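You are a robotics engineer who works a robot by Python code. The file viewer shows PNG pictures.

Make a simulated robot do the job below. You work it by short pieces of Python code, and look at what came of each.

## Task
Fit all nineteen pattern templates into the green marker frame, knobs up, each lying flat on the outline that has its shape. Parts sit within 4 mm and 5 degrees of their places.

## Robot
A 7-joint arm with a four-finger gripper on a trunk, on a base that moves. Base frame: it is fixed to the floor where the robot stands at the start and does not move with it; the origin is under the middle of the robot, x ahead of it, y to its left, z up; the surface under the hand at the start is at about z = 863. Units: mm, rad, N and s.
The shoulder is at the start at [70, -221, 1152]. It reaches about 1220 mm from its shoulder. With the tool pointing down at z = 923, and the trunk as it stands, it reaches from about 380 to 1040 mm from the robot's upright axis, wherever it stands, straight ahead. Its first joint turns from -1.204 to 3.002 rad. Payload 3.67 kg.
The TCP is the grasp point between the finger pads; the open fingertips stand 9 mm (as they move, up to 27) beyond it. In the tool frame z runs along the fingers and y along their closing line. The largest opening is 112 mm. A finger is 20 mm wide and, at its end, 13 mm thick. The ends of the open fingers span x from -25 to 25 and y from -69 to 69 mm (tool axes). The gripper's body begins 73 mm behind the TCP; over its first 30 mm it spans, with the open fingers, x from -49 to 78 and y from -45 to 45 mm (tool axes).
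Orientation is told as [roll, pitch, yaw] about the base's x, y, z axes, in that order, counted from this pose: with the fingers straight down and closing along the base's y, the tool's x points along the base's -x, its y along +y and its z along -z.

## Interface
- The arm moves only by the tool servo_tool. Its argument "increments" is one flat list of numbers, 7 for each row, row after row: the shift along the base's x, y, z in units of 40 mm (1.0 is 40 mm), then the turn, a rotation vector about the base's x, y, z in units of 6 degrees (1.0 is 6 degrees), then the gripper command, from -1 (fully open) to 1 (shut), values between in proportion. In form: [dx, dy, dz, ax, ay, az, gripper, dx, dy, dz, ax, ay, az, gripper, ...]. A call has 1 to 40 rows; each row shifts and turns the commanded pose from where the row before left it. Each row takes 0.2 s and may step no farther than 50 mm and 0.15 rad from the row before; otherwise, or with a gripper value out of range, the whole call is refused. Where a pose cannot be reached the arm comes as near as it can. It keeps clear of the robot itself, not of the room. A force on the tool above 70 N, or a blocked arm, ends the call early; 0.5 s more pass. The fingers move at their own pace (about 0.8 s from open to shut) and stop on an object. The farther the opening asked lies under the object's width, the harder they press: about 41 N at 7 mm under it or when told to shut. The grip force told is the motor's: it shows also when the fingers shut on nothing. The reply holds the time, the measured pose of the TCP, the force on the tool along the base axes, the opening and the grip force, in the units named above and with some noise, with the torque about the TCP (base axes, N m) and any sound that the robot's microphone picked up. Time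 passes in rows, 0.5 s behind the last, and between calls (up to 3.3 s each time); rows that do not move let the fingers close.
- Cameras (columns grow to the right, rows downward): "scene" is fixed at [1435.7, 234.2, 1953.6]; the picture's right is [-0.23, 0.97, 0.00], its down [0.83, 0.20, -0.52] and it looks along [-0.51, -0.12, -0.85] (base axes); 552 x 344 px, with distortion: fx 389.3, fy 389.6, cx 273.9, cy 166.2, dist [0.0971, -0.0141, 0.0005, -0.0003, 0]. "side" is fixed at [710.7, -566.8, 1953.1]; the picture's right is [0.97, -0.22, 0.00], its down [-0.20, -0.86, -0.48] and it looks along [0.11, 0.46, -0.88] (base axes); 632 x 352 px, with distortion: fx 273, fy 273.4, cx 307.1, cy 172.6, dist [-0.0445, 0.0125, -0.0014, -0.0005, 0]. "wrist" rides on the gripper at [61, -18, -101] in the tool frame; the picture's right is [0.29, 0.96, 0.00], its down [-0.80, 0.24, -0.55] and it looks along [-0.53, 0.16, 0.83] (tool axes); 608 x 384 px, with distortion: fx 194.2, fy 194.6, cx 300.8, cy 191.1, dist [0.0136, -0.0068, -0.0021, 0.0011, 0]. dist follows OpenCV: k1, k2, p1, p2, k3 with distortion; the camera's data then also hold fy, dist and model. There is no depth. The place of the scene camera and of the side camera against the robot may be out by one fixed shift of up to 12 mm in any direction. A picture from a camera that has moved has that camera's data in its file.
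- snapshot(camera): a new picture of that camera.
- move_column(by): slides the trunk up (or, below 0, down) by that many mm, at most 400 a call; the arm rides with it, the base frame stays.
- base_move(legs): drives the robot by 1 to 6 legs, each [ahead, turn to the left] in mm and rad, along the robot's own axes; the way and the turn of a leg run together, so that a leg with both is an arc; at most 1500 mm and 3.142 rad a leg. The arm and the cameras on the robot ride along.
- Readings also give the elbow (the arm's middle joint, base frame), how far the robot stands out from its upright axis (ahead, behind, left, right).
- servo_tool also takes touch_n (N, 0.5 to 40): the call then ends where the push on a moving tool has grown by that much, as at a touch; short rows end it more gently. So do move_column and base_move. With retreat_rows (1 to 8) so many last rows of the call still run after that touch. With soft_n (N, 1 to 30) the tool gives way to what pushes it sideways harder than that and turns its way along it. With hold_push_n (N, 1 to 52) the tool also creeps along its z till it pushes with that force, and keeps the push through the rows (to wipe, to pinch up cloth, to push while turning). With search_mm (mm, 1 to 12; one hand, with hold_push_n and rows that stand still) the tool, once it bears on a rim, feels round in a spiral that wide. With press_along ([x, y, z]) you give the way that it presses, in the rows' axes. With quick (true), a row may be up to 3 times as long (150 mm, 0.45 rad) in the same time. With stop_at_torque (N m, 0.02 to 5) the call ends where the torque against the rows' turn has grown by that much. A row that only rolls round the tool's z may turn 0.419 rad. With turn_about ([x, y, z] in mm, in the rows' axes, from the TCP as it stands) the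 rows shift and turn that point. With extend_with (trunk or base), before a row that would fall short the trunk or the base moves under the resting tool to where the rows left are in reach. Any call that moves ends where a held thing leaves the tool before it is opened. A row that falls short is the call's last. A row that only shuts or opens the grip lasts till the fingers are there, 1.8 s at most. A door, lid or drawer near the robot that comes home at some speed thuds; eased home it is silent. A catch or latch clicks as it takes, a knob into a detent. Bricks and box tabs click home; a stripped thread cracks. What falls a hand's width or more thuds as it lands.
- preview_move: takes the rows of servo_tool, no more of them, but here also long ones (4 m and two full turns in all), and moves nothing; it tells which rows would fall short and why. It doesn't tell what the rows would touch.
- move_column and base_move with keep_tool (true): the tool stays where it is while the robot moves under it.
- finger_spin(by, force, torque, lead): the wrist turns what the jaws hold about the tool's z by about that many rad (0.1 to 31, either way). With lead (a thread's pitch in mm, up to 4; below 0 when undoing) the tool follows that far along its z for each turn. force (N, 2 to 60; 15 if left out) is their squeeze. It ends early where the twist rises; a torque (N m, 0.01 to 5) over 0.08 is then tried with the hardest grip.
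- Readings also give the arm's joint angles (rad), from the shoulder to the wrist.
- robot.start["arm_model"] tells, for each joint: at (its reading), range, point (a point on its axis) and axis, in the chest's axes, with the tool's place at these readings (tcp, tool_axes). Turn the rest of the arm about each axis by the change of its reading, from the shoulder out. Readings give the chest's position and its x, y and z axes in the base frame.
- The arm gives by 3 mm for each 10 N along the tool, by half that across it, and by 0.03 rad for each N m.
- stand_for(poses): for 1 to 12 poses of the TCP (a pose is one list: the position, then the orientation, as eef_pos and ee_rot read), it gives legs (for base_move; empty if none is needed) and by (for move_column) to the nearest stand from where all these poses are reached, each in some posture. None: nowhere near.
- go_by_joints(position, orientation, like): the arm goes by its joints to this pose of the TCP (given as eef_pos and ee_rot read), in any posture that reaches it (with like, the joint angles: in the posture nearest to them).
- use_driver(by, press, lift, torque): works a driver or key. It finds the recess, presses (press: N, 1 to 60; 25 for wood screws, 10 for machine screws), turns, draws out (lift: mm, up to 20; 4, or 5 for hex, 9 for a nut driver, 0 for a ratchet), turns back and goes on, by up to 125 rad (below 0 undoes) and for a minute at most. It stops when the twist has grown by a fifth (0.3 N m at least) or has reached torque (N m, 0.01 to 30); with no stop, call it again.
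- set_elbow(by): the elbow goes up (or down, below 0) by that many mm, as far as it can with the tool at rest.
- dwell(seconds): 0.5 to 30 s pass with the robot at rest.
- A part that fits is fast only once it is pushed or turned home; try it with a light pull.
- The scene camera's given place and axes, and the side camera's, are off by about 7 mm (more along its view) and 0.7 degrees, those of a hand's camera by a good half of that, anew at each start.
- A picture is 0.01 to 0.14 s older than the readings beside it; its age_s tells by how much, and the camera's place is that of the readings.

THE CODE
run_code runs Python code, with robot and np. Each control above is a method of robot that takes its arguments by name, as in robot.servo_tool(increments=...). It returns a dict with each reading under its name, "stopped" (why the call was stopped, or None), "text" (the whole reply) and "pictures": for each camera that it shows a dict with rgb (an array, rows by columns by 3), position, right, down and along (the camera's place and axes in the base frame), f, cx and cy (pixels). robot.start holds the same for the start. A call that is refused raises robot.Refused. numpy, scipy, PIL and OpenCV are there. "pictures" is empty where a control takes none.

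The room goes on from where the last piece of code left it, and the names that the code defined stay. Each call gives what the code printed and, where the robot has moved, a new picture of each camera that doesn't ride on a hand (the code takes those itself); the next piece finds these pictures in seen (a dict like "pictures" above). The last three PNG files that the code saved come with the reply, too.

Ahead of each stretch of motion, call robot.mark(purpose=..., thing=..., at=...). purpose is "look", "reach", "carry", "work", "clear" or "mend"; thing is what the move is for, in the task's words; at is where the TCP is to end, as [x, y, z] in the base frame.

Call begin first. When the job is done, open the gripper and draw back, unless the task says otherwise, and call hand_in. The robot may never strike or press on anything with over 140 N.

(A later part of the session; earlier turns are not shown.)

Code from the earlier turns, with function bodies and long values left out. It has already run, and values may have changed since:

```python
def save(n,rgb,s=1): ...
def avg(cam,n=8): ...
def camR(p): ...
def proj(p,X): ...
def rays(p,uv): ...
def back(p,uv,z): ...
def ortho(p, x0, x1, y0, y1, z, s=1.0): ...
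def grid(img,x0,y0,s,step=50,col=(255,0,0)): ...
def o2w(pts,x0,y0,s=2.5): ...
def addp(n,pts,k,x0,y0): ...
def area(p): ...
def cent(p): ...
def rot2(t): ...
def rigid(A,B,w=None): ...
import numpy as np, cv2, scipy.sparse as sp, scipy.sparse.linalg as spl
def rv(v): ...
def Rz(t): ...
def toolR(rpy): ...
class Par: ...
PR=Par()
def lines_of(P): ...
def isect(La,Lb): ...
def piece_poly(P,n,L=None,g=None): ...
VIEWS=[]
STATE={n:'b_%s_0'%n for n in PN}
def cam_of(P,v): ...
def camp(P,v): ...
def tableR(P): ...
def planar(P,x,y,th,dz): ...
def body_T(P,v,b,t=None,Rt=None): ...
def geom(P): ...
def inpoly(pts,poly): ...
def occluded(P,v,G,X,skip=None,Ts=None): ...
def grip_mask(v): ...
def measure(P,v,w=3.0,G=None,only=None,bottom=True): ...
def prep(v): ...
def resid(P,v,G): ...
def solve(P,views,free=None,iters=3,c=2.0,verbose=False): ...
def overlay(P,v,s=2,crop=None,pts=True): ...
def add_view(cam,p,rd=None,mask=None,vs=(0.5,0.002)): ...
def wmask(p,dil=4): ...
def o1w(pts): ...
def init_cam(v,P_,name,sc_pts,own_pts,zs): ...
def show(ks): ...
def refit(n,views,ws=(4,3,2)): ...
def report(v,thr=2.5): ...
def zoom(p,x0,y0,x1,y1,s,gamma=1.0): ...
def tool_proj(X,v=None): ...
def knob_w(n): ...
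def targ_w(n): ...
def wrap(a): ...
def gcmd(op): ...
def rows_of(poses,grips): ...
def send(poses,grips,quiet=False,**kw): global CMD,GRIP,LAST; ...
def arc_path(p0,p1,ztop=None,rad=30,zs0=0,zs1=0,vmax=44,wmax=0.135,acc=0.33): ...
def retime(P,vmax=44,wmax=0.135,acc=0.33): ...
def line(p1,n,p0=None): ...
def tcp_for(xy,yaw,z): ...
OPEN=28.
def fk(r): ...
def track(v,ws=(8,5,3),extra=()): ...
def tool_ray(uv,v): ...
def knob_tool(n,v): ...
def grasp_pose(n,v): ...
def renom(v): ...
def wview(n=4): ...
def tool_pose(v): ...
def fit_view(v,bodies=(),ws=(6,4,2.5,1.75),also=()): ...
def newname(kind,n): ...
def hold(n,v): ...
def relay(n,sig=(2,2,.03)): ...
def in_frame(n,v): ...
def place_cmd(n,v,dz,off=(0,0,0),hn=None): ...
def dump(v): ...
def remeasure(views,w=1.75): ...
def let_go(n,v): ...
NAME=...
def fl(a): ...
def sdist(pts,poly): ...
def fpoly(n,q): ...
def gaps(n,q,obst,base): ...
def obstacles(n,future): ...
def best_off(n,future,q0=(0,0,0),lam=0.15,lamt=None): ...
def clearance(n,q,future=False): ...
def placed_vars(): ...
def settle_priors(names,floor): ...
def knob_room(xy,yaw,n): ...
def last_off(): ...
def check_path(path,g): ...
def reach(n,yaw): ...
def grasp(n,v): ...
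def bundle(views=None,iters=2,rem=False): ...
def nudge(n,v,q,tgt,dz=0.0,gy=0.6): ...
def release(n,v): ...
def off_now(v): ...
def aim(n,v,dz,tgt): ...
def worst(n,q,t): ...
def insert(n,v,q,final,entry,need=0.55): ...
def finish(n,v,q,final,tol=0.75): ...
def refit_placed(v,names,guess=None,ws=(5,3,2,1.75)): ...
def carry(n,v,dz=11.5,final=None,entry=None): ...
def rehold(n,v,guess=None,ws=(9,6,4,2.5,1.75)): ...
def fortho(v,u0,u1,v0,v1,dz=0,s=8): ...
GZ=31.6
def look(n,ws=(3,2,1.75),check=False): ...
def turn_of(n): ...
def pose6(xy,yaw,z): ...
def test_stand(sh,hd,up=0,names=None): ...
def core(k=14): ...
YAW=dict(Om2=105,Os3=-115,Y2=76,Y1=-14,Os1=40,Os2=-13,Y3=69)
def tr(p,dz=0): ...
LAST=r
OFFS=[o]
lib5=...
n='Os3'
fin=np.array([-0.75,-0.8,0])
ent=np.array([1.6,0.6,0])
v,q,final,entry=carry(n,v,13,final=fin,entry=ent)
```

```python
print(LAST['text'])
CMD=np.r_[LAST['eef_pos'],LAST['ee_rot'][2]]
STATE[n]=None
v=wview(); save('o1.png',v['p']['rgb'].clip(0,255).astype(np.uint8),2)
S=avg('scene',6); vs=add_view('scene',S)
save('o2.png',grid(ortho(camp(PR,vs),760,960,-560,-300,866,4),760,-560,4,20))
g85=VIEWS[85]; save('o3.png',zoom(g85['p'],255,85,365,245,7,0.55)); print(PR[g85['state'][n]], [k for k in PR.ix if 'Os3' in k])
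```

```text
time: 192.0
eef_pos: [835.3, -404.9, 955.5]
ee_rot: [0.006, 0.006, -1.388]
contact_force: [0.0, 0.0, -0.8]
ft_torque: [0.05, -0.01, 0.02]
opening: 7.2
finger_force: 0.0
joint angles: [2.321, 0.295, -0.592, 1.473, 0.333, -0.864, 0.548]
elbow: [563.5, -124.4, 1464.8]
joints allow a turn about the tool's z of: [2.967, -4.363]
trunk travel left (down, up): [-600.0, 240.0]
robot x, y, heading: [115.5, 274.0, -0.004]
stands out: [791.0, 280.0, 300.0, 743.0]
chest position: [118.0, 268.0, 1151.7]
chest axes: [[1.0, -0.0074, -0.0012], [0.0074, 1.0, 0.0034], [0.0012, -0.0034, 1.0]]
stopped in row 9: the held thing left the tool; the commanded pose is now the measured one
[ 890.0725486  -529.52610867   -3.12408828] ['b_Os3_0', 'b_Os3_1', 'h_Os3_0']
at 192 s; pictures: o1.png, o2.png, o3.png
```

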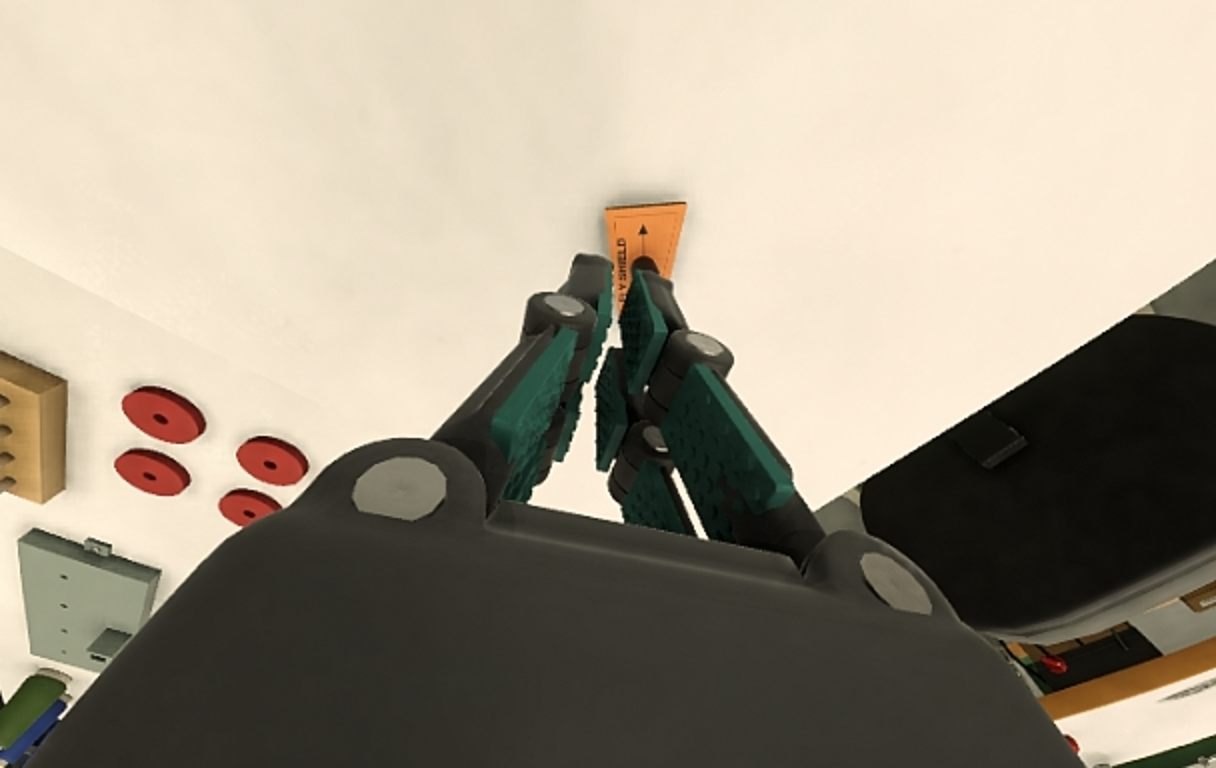

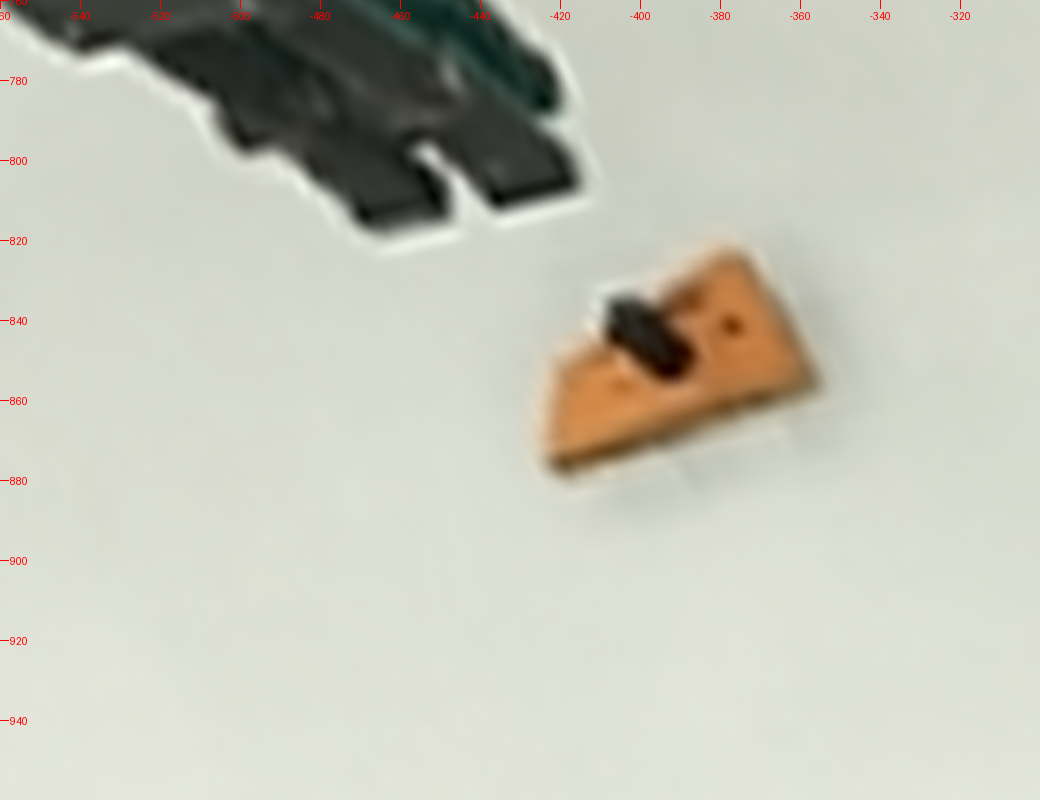

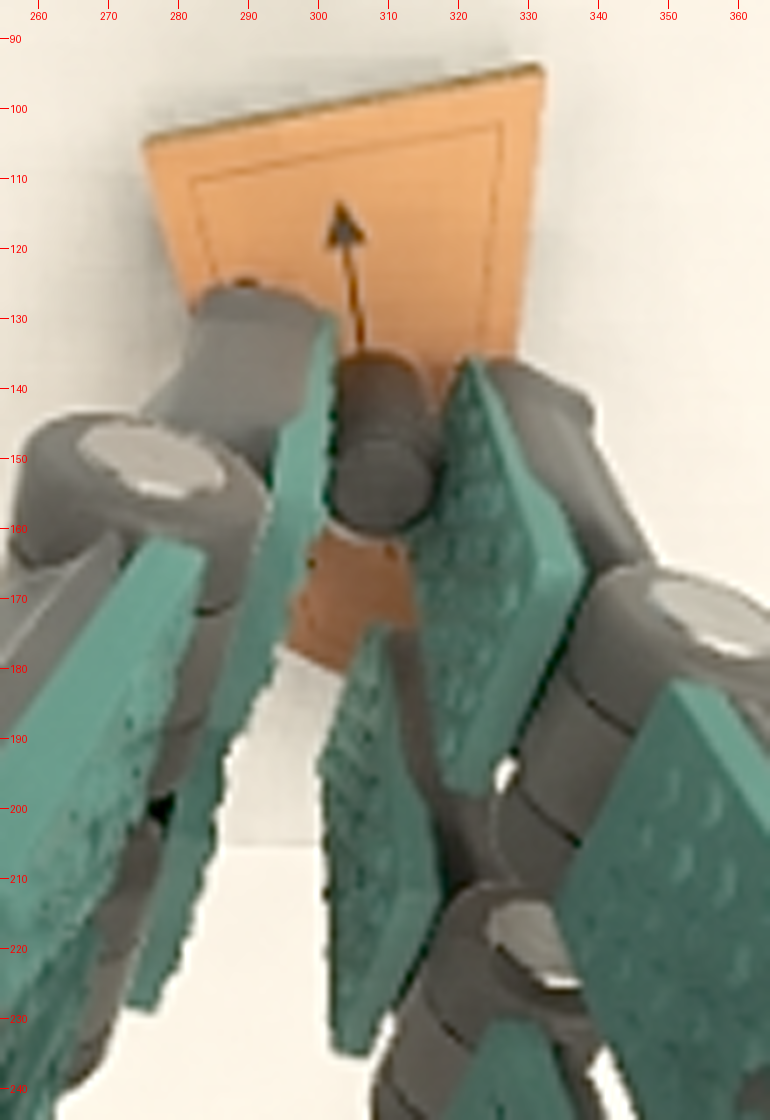

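```python
import inspect
import dis, types
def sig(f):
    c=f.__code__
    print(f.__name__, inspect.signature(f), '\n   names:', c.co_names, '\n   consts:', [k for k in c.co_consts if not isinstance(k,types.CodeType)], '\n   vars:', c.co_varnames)
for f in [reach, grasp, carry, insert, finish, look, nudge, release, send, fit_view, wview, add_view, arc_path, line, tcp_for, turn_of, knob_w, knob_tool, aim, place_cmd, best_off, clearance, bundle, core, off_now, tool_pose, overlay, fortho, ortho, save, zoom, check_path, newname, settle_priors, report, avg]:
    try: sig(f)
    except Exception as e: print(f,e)
print(len(VIEWS), [ (w['cam']) for w in VIEWS[-6:]], v.keys(), vs.keys())
print(OFFS[-6:], YAW)
```

```text
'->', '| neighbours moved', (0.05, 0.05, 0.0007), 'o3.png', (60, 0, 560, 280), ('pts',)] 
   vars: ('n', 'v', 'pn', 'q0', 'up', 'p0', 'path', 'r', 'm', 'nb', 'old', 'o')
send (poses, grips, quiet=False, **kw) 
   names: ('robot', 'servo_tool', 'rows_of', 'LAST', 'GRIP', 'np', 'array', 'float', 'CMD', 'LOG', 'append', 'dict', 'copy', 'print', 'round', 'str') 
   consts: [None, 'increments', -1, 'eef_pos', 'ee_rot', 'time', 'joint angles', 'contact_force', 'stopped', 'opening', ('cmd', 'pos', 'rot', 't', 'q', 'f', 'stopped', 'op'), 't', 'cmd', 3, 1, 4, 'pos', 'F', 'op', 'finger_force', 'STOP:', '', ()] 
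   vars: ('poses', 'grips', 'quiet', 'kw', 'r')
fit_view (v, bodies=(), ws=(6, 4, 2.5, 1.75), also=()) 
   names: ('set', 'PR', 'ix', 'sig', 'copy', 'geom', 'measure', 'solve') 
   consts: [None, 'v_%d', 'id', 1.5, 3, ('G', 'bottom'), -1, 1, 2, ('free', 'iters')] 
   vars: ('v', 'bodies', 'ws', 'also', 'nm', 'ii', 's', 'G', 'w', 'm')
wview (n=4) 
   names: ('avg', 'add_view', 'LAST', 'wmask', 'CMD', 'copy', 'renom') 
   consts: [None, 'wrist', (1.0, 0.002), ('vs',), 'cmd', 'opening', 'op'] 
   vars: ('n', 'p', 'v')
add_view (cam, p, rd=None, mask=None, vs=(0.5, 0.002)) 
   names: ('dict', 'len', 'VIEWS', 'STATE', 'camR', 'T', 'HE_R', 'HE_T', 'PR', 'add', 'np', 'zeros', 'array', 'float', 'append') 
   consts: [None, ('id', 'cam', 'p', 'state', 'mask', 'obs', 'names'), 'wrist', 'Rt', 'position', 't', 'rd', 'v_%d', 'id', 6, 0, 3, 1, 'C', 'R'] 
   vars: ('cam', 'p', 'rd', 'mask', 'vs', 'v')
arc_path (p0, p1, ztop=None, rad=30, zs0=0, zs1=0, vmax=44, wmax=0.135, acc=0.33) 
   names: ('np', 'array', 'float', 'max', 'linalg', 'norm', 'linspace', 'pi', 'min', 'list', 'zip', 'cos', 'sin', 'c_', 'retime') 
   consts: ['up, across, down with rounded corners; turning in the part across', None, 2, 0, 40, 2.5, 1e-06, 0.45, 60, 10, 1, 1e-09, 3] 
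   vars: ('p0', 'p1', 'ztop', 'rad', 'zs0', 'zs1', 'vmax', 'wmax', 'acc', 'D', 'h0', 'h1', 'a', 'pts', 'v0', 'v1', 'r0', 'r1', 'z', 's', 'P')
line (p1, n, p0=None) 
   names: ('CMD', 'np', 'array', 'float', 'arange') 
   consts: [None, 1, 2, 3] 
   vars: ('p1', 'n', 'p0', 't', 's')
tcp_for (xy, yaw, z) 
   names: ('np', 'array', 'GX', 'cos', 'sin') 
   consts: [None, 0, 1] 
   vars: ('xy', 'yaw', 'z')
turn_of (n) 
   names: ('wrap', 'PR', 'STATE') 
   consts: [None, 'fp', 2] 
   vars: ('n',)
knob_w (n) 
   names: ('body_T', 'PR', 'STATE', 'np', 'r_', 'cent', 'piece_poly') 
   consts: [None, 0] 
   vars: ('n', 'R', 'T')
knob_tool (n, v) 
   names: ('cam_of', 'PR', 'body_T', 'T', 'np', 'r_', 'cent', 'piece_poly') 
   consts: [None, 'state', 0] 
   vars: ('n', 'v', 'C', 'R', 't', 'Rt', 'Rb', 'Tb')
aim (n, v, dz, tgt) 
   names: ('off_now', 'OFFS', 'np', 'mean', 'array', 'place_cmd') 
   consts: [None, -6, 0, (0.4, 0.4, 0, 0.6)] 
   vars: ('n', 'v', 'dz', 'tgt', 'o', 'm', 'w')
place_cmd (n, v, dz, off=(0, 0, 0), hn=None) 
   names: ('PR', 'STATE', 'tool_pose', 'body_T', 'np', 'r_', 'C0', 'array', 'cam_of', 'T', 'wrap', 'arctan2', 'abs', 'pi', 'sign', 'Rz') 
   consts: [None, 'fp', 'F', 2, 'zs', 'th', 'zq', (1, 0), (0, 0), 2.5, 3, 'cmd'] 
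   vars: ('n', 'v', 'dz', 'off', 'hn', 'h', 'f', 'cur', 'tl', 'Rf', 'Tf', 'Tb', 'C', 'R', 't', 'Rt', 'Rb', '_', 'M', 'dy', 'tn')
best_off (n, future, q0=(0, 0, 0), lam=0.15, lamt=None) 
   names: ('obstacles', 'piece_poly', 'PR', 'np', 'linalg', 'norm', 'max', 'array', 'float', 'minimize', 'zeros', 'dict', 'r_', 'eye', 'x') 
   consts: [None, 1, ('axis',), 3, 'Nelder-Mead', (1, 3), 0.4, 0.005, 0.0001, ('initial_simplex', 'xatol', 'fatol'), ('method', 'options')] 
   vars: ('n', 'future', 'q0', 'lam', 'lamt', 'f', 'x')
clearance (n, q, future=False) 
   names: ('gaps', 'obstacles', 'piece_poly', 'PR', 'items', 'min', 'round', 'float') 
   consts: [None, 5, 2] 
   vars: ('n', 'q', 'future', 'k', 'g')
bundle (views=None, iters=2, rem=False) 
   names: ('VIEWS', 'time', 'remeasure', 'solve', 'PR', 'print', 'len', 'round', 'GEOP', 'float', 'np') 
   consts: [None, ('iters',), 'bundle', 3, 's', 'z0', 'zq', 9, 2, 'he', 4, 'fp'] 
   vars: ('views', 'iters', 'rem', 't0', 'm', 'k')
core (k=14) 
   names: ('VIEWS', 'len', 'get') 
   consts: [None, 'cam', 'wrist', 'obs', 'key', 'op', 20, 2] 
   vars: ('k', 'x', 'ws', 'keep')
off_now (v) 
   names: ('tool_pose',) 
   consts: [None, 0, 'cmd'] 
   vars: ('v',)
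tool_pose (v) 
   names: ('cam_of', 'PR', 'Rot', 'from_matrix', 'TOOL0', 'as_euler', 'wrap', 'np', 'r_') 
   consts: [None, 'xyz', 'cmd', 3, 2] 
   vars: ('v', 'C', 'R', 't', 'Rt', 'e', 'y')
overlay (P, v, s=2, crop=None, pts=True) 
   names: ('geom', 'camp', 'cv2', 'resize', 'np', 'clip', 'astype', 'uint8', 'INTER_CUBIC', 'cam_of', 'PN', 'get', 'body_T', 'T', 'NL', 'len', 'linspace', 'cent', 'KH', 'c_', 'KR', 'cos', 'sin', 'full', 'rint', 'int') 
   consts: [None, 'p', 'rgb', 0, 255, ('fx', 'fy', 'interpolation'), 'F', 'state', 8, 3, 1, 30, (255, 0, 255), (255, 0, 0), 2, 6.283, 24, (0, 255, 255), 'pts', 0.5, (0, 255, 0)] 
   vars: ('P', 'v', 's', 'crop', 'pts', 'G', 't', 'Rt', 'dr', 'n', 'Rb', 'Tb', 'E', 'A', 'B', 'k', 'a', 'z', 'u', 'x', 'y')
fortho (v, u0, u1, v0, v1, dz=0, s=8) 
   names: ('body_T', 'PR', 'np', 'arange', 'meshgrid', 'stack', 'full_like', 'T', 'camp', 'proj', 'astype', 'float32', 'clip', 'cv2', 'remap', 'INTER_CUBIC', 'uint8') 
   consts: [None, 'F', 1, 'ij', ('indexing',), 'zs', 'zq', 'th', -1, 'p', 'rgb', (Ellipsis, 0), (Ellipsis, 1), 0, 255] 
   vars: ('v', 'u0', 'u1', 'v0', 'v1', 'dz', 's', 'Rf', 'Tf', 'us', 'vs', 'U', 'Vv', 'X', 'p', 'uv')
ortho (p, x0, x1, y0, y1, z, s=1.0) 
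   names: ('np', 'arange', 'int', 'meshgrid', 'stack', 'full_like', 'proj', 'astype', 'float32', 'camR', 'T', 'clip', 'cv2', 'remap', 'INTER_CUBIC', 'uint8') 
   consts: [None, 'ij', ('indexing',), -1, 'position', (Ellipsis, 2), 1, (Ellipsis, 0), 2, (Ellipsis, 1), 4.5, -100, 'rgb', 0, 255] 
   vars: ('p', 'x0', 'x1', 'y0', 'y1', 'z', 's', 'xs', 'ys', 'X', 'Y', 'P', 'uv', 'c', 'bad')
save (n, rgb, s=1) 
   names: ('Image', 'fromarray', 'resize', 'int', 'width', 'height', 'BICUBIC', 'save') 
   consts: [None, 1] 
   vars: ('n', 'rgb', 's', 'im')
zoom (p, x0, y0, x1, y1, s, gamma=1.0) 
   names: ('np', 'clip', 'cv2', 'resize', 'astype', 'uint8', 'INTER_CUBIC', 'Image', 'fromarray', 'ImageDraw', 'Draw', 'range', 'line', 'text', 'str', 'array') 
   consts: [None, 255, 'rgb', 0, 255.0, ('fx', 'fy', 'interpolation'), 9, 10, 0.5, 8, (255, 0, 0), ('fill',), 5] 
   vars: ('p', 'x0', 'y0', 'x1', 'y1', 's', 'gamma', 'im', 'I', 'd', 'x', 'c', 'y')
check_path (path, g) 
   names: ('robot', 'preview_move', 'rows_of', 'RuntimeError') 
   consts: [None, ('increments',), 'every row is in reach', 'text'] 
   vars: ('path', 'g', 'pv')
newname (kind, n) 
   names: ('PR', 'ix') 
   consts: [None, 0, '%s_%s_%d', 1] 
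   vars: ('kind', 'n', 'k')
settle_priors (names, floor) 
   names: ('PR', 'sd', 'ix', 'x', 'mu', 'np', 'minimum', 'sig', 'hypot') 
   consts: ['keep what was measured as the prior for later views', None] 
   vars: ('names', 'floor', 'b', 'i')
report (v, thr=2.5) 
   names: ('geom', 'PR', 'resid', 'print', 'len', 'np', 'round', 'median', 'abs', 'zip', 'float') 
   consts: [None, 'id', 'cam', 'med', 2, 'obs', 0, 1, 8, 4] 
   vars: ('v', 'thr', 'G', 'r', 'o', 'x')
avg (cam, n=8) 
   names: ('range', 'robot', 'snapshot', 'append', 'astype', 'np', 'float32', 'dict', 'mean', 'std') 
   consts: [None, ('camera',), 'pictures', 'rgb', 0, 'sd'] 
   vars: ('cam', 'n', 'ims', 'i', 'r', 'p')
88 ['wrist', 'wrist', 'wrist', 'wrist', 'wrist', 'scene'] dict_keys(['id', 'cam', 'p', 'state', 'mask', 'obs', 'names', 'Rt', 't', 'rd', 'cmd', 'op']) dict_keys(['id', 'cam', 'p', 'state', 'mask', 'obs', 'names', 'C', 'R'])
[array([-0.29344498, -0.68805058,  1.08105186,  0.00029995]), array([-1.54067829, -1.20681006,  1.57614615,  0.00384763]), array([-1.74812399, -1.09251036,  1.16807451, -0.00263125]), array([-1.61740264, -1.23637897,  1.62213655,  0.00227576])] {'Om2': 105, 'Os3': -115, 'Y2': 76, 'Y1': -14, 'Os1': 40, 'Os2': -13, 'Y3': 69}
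at 192 s; pictures: none, as the robot has not moved
```

```python
print(v['id'], vs['id'], v['state']['Os3'], vs['state']['Os3'], v['op'])
print('b_Os3_0', PR['b_Os3_0'], [k for k in PR.ix if 'Os3' in k])
nm=newname('b','Os3')
c=cent(piece_poly('Os3',PR) if False else piece_poly(PR,'Os3')) if False else None
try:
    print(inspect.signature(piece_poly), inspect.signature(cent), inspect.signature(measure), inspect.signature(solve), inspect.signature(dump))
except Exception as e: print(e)
save('a.png', np.clip(v['p']['rgb'],0,255).astype(np.uint8), 2)
```

```text
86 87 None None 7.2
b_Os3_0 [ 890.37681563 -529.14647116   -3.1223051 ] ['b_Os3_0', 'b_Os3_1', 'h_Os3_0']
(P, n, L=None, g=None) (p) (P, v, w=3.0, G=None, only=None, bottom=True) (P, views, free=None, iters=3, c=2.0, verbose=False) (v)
at 192 s; pictures: a.png
```

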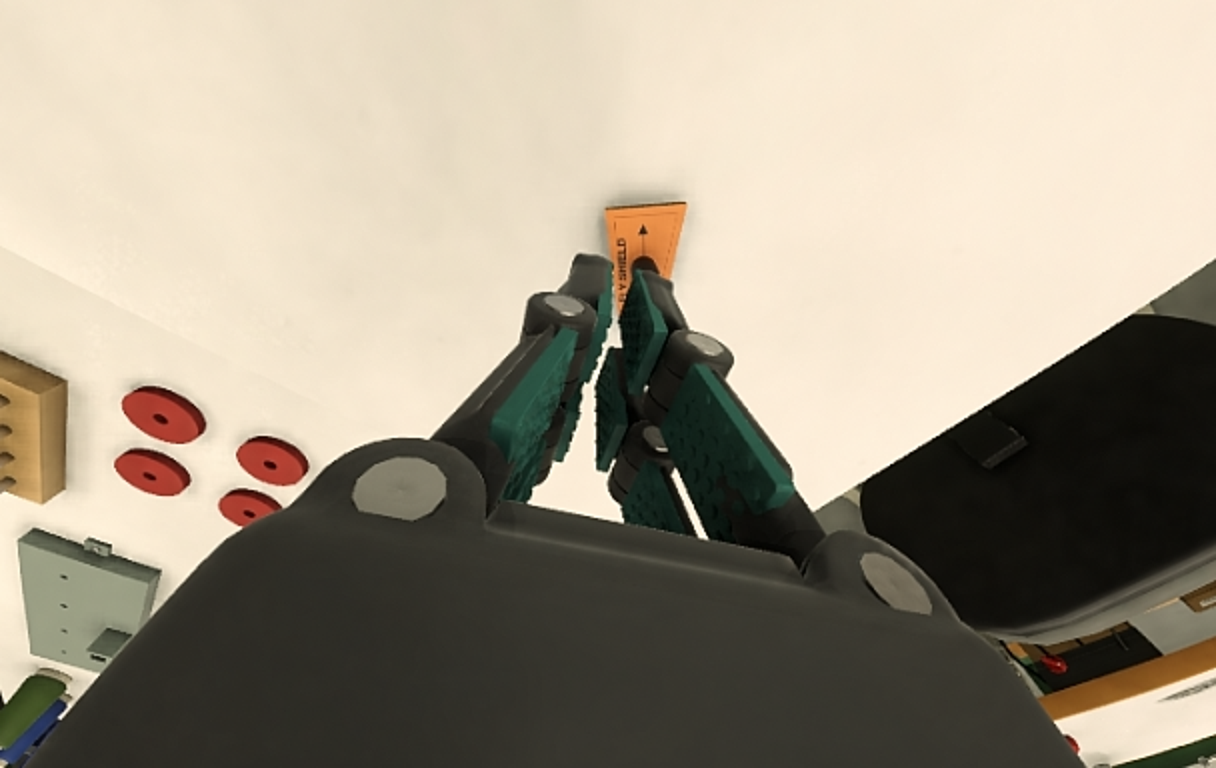

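```python
for n in ['Bv1','Om3','Os3','Os4','Y4']:
    for k in PR.ix:
        if k.startswith('h_'+n): print(k, np.round(PR[k],3))
c=cent(piece_poly(PR,'Os3')); print('cent',c)
th=-3.124+0.5
R2=np.array([[np.cos(th),-np.sin(th)],[np.sin(th),np.cos(th)]])
o=np.array([849,-394])-R2@c
nm=newname('b','Os3'); PR.add(nm,[o[0],o[1],th],[8,8,.25]); STATE['Os3']=nm; v['state']['Os3']=nm; vs['state']['Os3']=nm
a=overlay(PR,v,3,(220,60,420,200),False); b=overlay(PR,vs,3,None,False)
print(type(a), getattr(a,'shape',None), getattr(b,'shape',None))
save('a.png',a); save('b.png',b)
```

```text
h_Bv1_0 [15.498 -1.052 33.141  0.729  0.002  0.001]
h_Bv1_1 [15.794 -2.095 39.597  0.782 -0.     0.012]
h_Bv1_2 [15.785 -2.087 39.527  0.782 -0.001  0.007]
h_Om3_0 [15.778 -1.645 30.483  0.029 -0.009 -0.009]
h_Om3_1 [15.291 -1.995 43.623  0.077  0.013 -0.029]
h_Os3_0 [17.593  1.556 31.423 -1.119 -0.006 -0.005]
h_Os4_0 [17.789  2.564 31.636 -0.011  0.001 -0.004]
h_Y4_0 [18.748  2.424 31.446 -0.007 -0.004 -0.003]
cent [2.23676806 1.10974799]
<class 'numpy.ndarray'> (420, 600, 3) (1032, 1656, 3)
at 192 s; pictures: a.png, b.png
```

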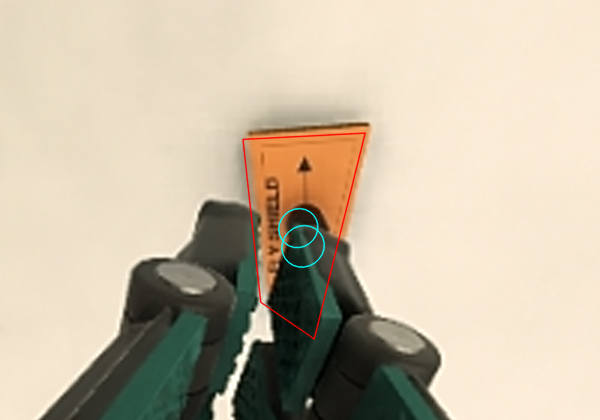

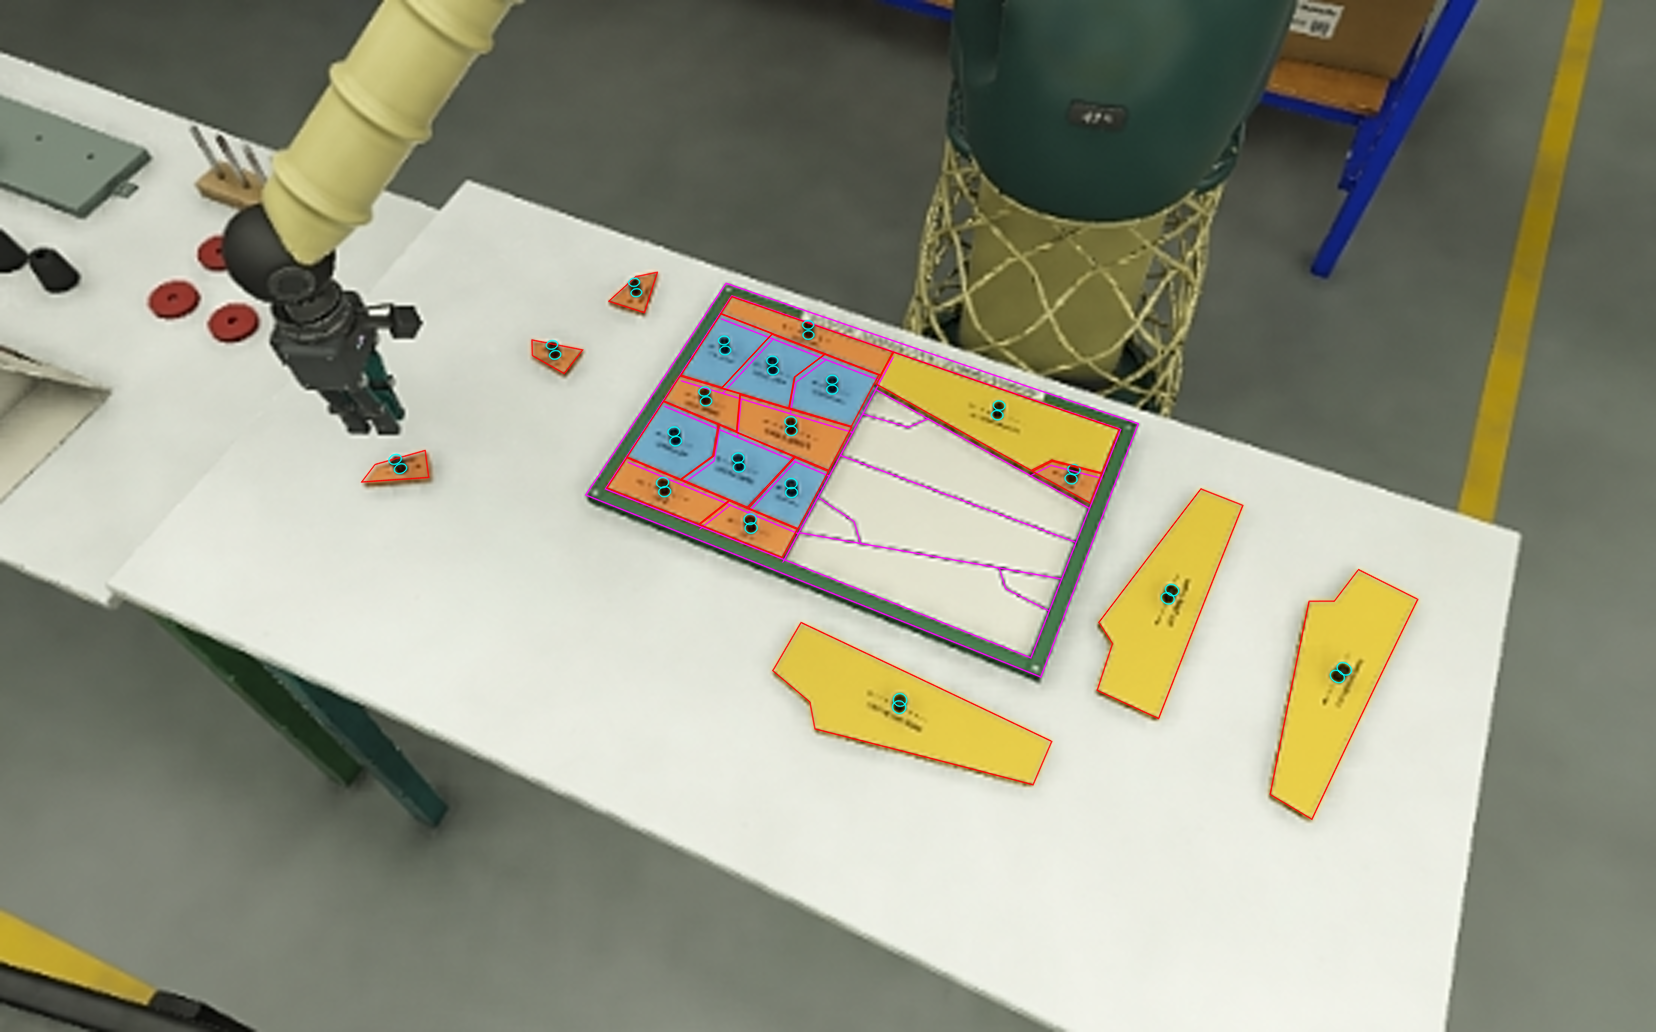

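```python
refit('Os3',[vs],ws=(2.5,2.5,2))
print(np.round(PR[nm],3), knob_w('Os3'))
m=fit_view(v,[nm],ws=(6,4,2.5,1.75)); report(v)
print(np.round(PR[nm],3), PR.sd[nm], knob_w('Os3'), 'own', len(v['ei'].get('Os3',[]))//2)
print('tool',tool_pose(v), 'CMD',CMD, 'knob in tool', knob_tool('Os3',v))
print('turn',np.degrees(turn_of('Os3')), 'targ', targ_w('Os3'))
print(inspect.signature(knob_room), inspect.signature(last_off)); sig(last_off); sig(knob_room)
save('a.png',overlay(PR,v,3,(220,60,420,200),True))
```

```text
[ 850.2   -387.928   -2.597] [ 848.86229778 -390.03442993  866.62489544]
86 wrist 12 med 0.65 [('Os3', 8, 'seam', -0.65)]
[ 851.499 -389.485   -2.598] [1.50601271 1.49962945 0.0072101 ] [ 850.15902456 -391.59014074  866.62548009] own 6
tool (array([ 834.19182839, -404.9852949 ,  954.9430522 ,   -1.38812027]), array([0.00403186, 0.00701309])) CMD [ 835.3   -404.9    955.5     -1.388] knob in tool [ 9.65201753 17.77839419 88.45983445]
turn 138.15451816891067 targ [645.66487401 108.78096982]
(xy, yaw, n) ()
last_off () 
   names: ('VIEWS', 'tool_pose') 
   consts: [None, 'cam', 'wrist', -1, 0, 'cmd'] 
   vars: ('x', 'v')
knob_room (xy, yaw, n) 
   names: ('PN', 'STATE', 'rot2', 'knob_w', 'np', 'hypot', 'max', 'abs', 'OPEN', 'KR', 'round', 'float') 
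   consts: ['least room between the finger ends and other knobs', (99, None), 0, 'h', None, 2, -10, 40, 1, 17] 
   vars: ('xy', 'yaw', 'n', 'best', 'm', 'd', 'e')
at 192 s; pictures: a.png
```

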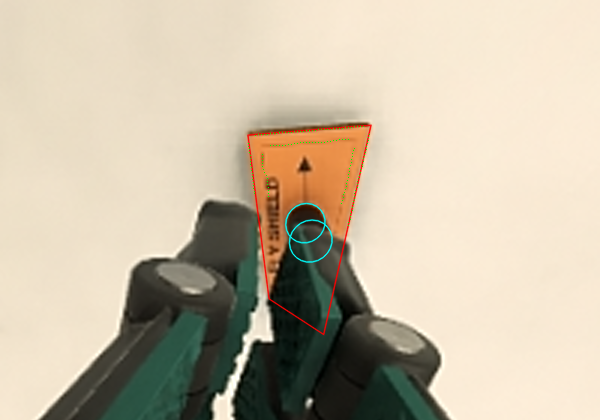

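```python
CMD=tool_pose(v)[0]-np.mean(OFFS,0); print('CMD est',CMD)
CMD=np.array([835.3,-404.9,955.5,-1.388]); v['cmd']=CMD.copy()
print('off',off_now(v))
n='Os3'
for yd in (-100,-90,-80):
    y=np.radians(yd); py=y+turn_of(n)
    print(yd, knob_room(targ_w(n),py,n))
    k=knob_w(n); g0=np.r_[tcp_for(k[:2],y,858.6+GZ)][:4]
    print(g0)
print(PR['z0'] if 'z0' in PR.ix else None, PR['zs'], PR['th'])
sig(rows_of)
print(robot.start.keys())
print(LAST['text'])
```

```text
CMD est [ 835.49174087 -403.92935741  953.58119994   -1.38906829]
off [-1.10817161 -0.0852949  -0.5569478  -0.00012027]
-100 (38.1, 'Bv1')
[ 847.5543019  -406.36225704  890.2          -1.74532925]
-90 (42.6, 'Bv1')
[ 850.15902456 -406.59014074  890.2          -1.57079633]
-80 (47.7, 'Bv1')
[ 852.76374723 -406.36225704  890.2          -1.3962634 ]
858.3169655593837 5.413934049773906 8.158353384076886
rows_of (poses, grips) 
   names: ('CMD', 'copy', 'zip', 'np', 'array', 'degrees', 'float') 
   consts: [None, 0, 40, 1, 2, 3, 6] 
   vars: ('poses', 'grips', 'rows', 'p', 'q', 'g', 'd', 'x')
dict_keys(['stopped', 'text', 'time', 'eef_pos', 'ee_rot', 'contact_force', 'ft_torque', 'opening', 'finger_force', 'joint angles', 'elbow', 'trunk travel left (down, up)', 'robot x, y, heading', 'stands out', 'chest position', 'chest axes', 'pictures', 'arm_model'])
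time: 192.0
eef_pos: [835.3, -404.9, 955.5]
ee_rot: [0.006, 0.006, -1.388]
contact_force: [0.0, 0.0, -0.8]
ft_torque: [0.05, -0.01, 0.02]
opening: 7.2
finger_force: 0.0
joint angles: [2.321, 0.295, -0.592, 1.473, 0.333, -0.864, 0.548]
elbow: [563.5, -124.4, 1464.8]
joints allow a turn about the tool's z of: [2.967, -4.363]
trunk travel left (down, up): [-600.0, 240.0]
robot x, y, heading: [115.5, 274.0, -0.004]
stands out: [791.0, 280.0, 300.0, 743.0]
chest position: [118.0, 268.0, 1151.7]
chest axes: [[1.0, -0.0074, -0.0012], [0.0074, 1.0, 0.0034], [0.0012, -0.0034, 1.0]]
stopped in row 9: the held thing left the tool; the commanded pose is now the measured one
at 192 s; pictures: none, as the robot has not moved
```

```python
n='Os3'; yaw=-1.388
k=knob_w(n); off=off_now(v)
goal=tcp_for(k[:2],yaw,PR['z0']+GZ+38)-off*np.array([1,1,1,0])
robot.mark(purpose='mend',thing=NAME[n] if n in NAME else 'template',at=fl((goal-np.array([0,0,38,0]))[:3]))
print(goal, NAME.get(n))
path=list(line(goal,3))
r=send(path,[gcmd(OPEN)]*len(path))
v=wview(); b=STATE[n]; old=PR[b].copy()
m=fit_view(v,[b]); report(v)
print('moved',np.round(PR[b]-old,3),'knob',np.round(knob_tool(n,v),1),'own',len(v['ei'].get(n,[]))//2, r['chest axes'])
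save('o1.png',overlay(PR,v,2,(60,0,560,290),False))
```

```text
[ 853.99389645 -406.25493417  928.47391336   -1.388     ] small orange pattern template
t 193.0 cmd [ 854.  -406.3  928.5] -1.388 pos [853.2, -405.4, 930.5] [0.005, 0.0, -1.387] F [0.2, -0.1, -0.5] op 28.3 0.2 
88 wrist 16 med 0.43 []
moved [-0.267 -0.405 -0.002] knob [14.   1.  63.3] own 8 [[1.0, -0.0076, -0.0003], [0.0076, 1.0, 0.001], [0.0003, -0.001, 1.0]]
at 193 s; pictures: scene, side, o1.png
```

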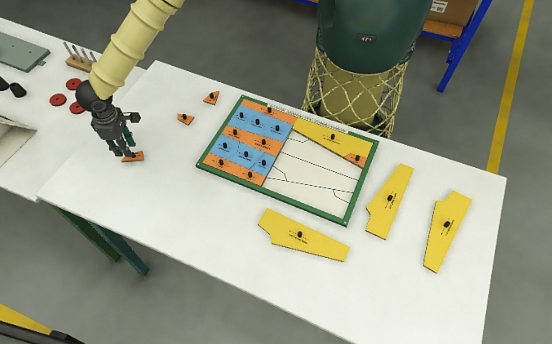

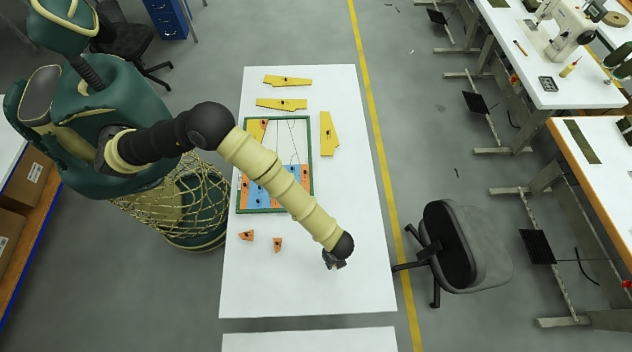

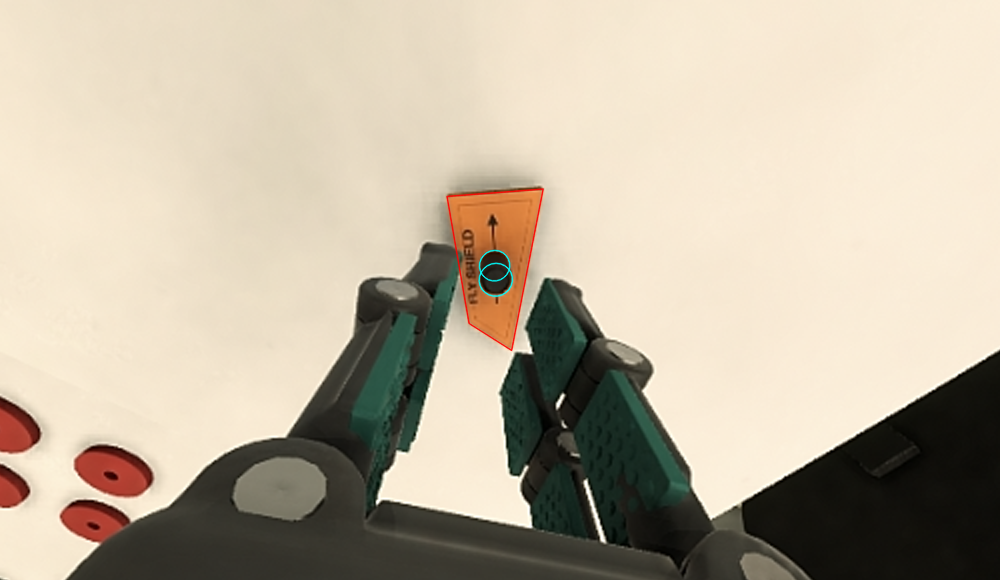

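```python
GZ=29.8; HOLD=gcmd(9.8)
v=grasp(n,v)
print(LAST['opening'],LAST['finger_force'],LAST['chest axes'])
fin=np.array((-0.75,-0.8,0)); ent=np.array((1.6,0.6,0))
print(clearance(n,fin),clearance(n,ent),clearance(n,fin,True))
save('o1.png',overlay(PR,v,2,(60,0,560,290),False))
```

```text
t 194.7 cmd [ 854.3 -407.3  895. ] -1.388 pos [851.6, -405.9, 898.0] [0.005, 0.001, -1.387] F [0.3, -0.3, 0.1] op 13.2 13.6 
view 89 tool [ 851.11 -405.67  896.44] -1.3865 [0.0047 0.0003] tool-cmd [-3.18  1.59  1.43] 0.0015 n 12
89 wrist 12 med 0.41 []
shift in grasp [-1.144  0.447  0.001] knob [14.3  0.1 29.8]
13.2 13.6 [[1.0, -0.0075, -0.0003], [0.0075, 1.0, 0.0007], [0.0003, -0.0007, 1.0]]
{'Bv1': 1.96, 'Y4': 0.63} {'Bv1': 3.35, 'Y4': 2.66} {'Bv1': 1.96, 'Y2': 1.67, 'Y4': 0.63}
at 195 s; pictures: scene, side, o1.png
```

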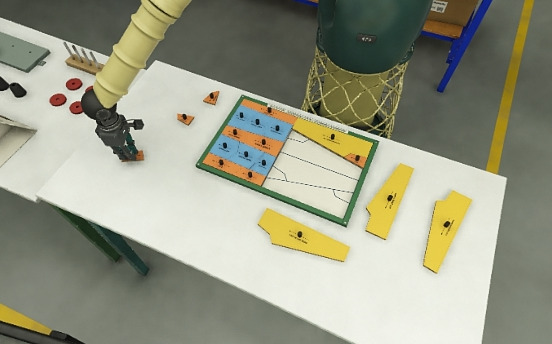

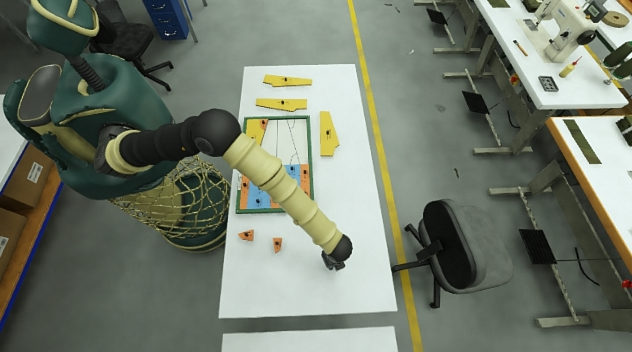

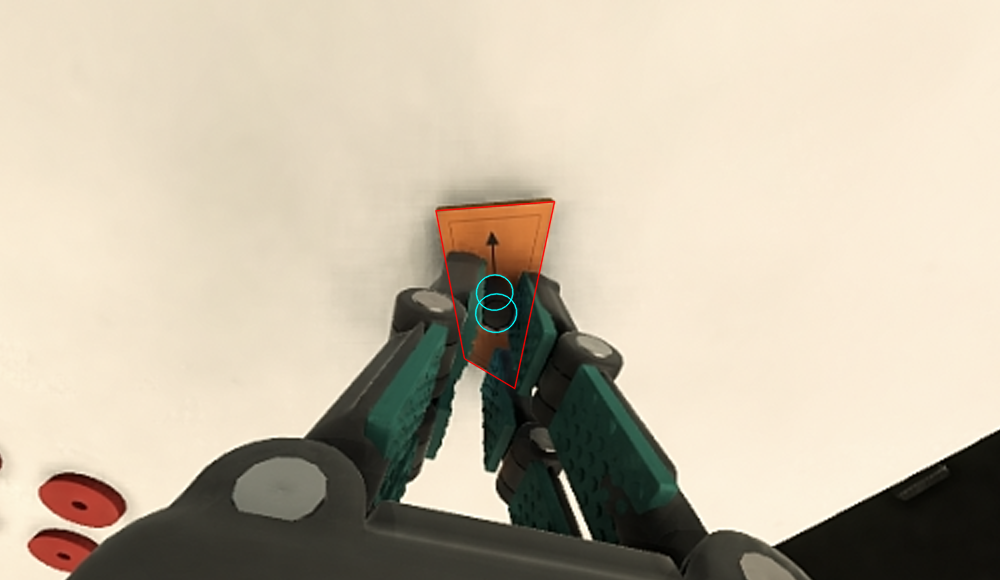

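```python
v,q,final,entry=carry(n,v,13,final=fin,entry=ent,vmax=32,acc=0.2)
print(LAST['opening'],LAST['finger_force'],LAST['chest axes'])
```

```text
final [-0.75 -0.8   0.  ] {'Bv1': 1.96, 'Y2': 1.67, 'Y4': 0.63} entry [1.6 0.6 0. ] {'Bv1': 3.35, 'Y4': 2.66} room (48.0, 'Bv1')
t 200.8 cmd [656.3 122.2 914. ] 1.025 pos [654.6, 124.3, 914.7] [0.003, 0.001, 1.029] F [0.2, -0.6, -0.6] op 13.2 13.5 
  in-hand change [ 0.067 -0.015  0.189 -0.001 -0.017  0.012] +- [0.087 0.098 0.532 0.006 0.026 0.027]
view 90 tool [653.81 124.01 915.29] 1.0299 [0.0029 0.0033] tool-cmd [-2.48  1.76  1.26] 0.0049 n 110
90 wrist 110 med 0.56 [('F', 20, 'line', 0.29), ('Bq2', 1, 'top', -0.46), ('Bq2', 8, 'seam', 0.27)]
  med 0.57 own 6 hand [16.1614  1.8286 29.821  -1.2122 -0.0052 -0.0003] 
  in frame [-0.0145  2.9969  0.0041 12.9524  0.0009 -0.0034] clear {'Y4': 0.43}
13.2 13.5 [[1.0, -0.0075, -0.0002], [0.0075, 1.0, 0.0002], [0.0002, -0.0002, 1.0]]
at 201 s; pictures: scene, side, o2.png
```

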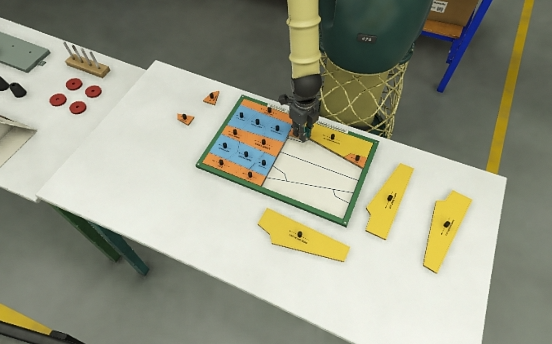

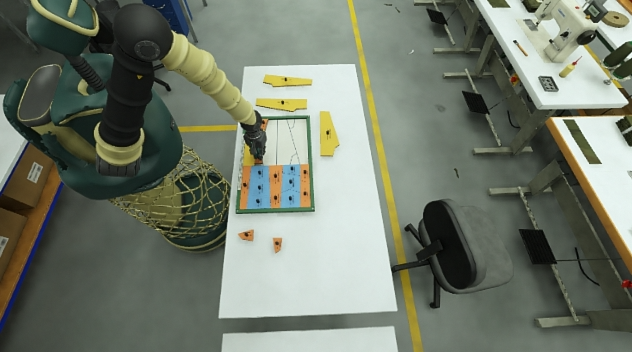

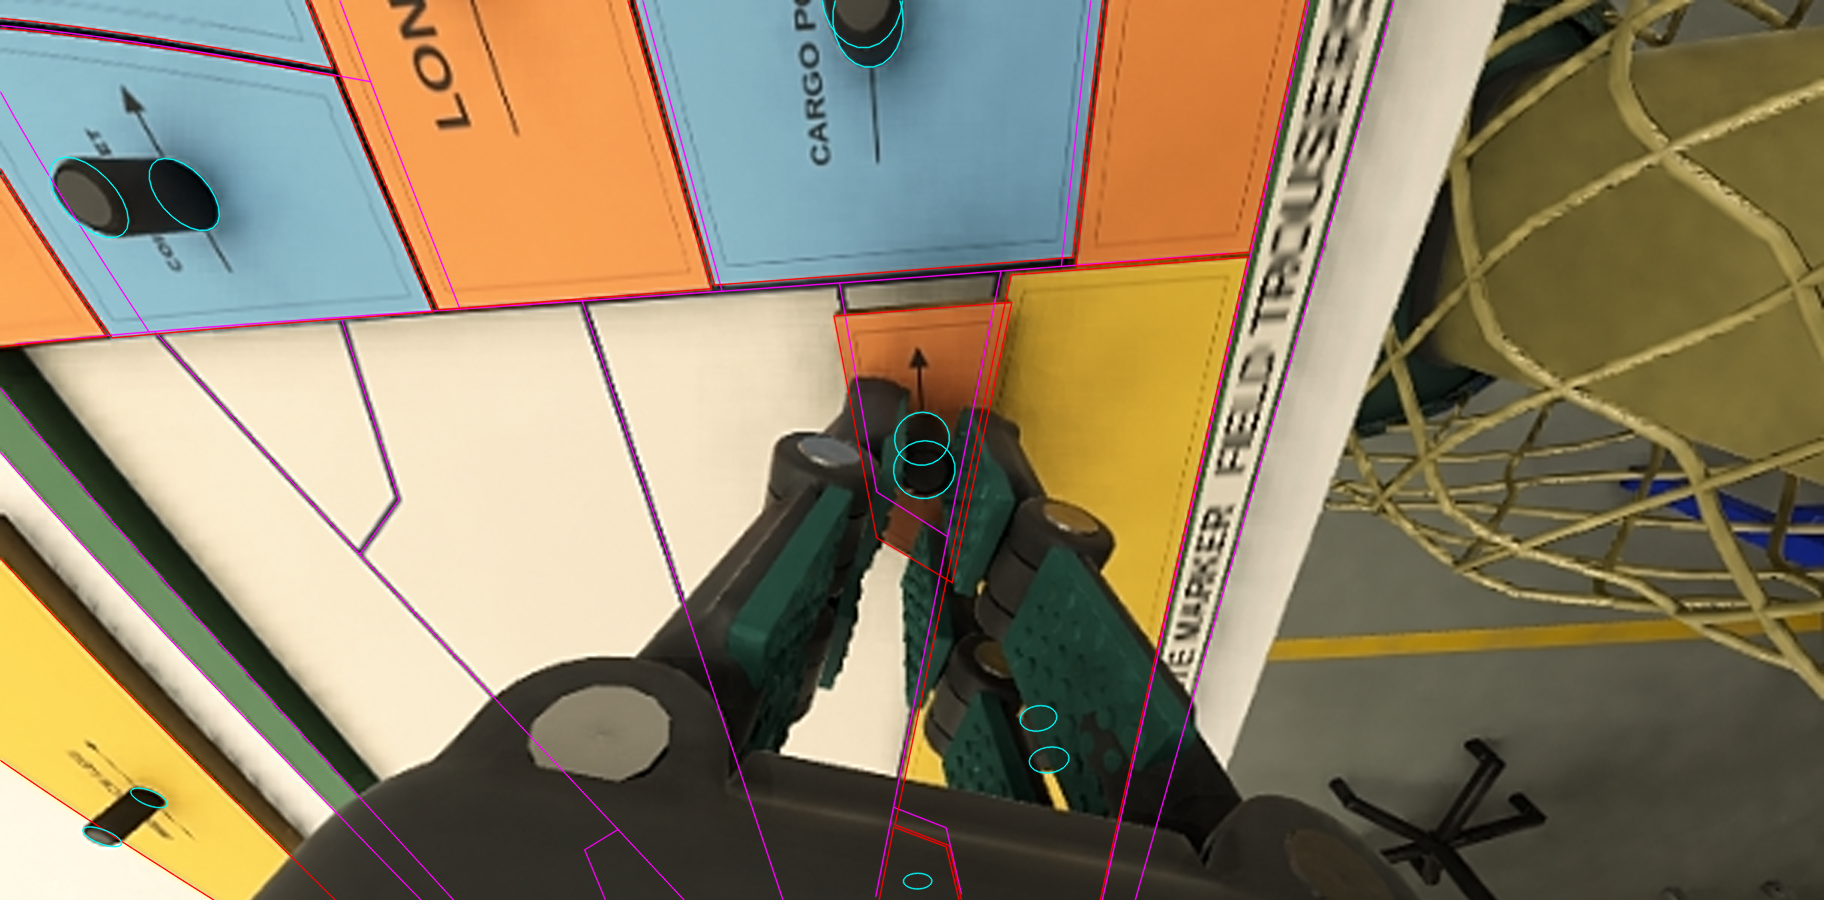

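```python
v,q=insert(n,v,q,final,entry)
```

```text
down [ -1.7495  -2.7379 -13.2515  -0.0022]
t 202.2 cmd [654.5 119.5 900.8] 1.0228 pos [652.1, 121.4, 902.4] [0.003, 0.001, 1.029] F [0.1, 0.5, 1.0] op 13.2 13.6 
view 91 tool [652.81 120.98 903.05] 1.0298 [0.003  0.0032] tool-cmd [-1.73  1.47  2.28] 0.0071 n 108
91 wrist 108 med 0.6 [('F', 20, 'line', 0.38), ('Om2', 1, 'top', -0.6)]
  med 0.6 own 6 hand [16.1447  1.8439 29.9323 -1.212  -0.0056 -0.0004] 
  in frame [-0.4478 -0.1371  0.0042  0.6052  0.0013 -0.0033] clear {'Bv1': 2.67, 'Y4': 0.62}
  worst vertex 0.85 torque [0.02, 0.01, 0.03]
at 202 s; pictures: scene, side, o2.png
```

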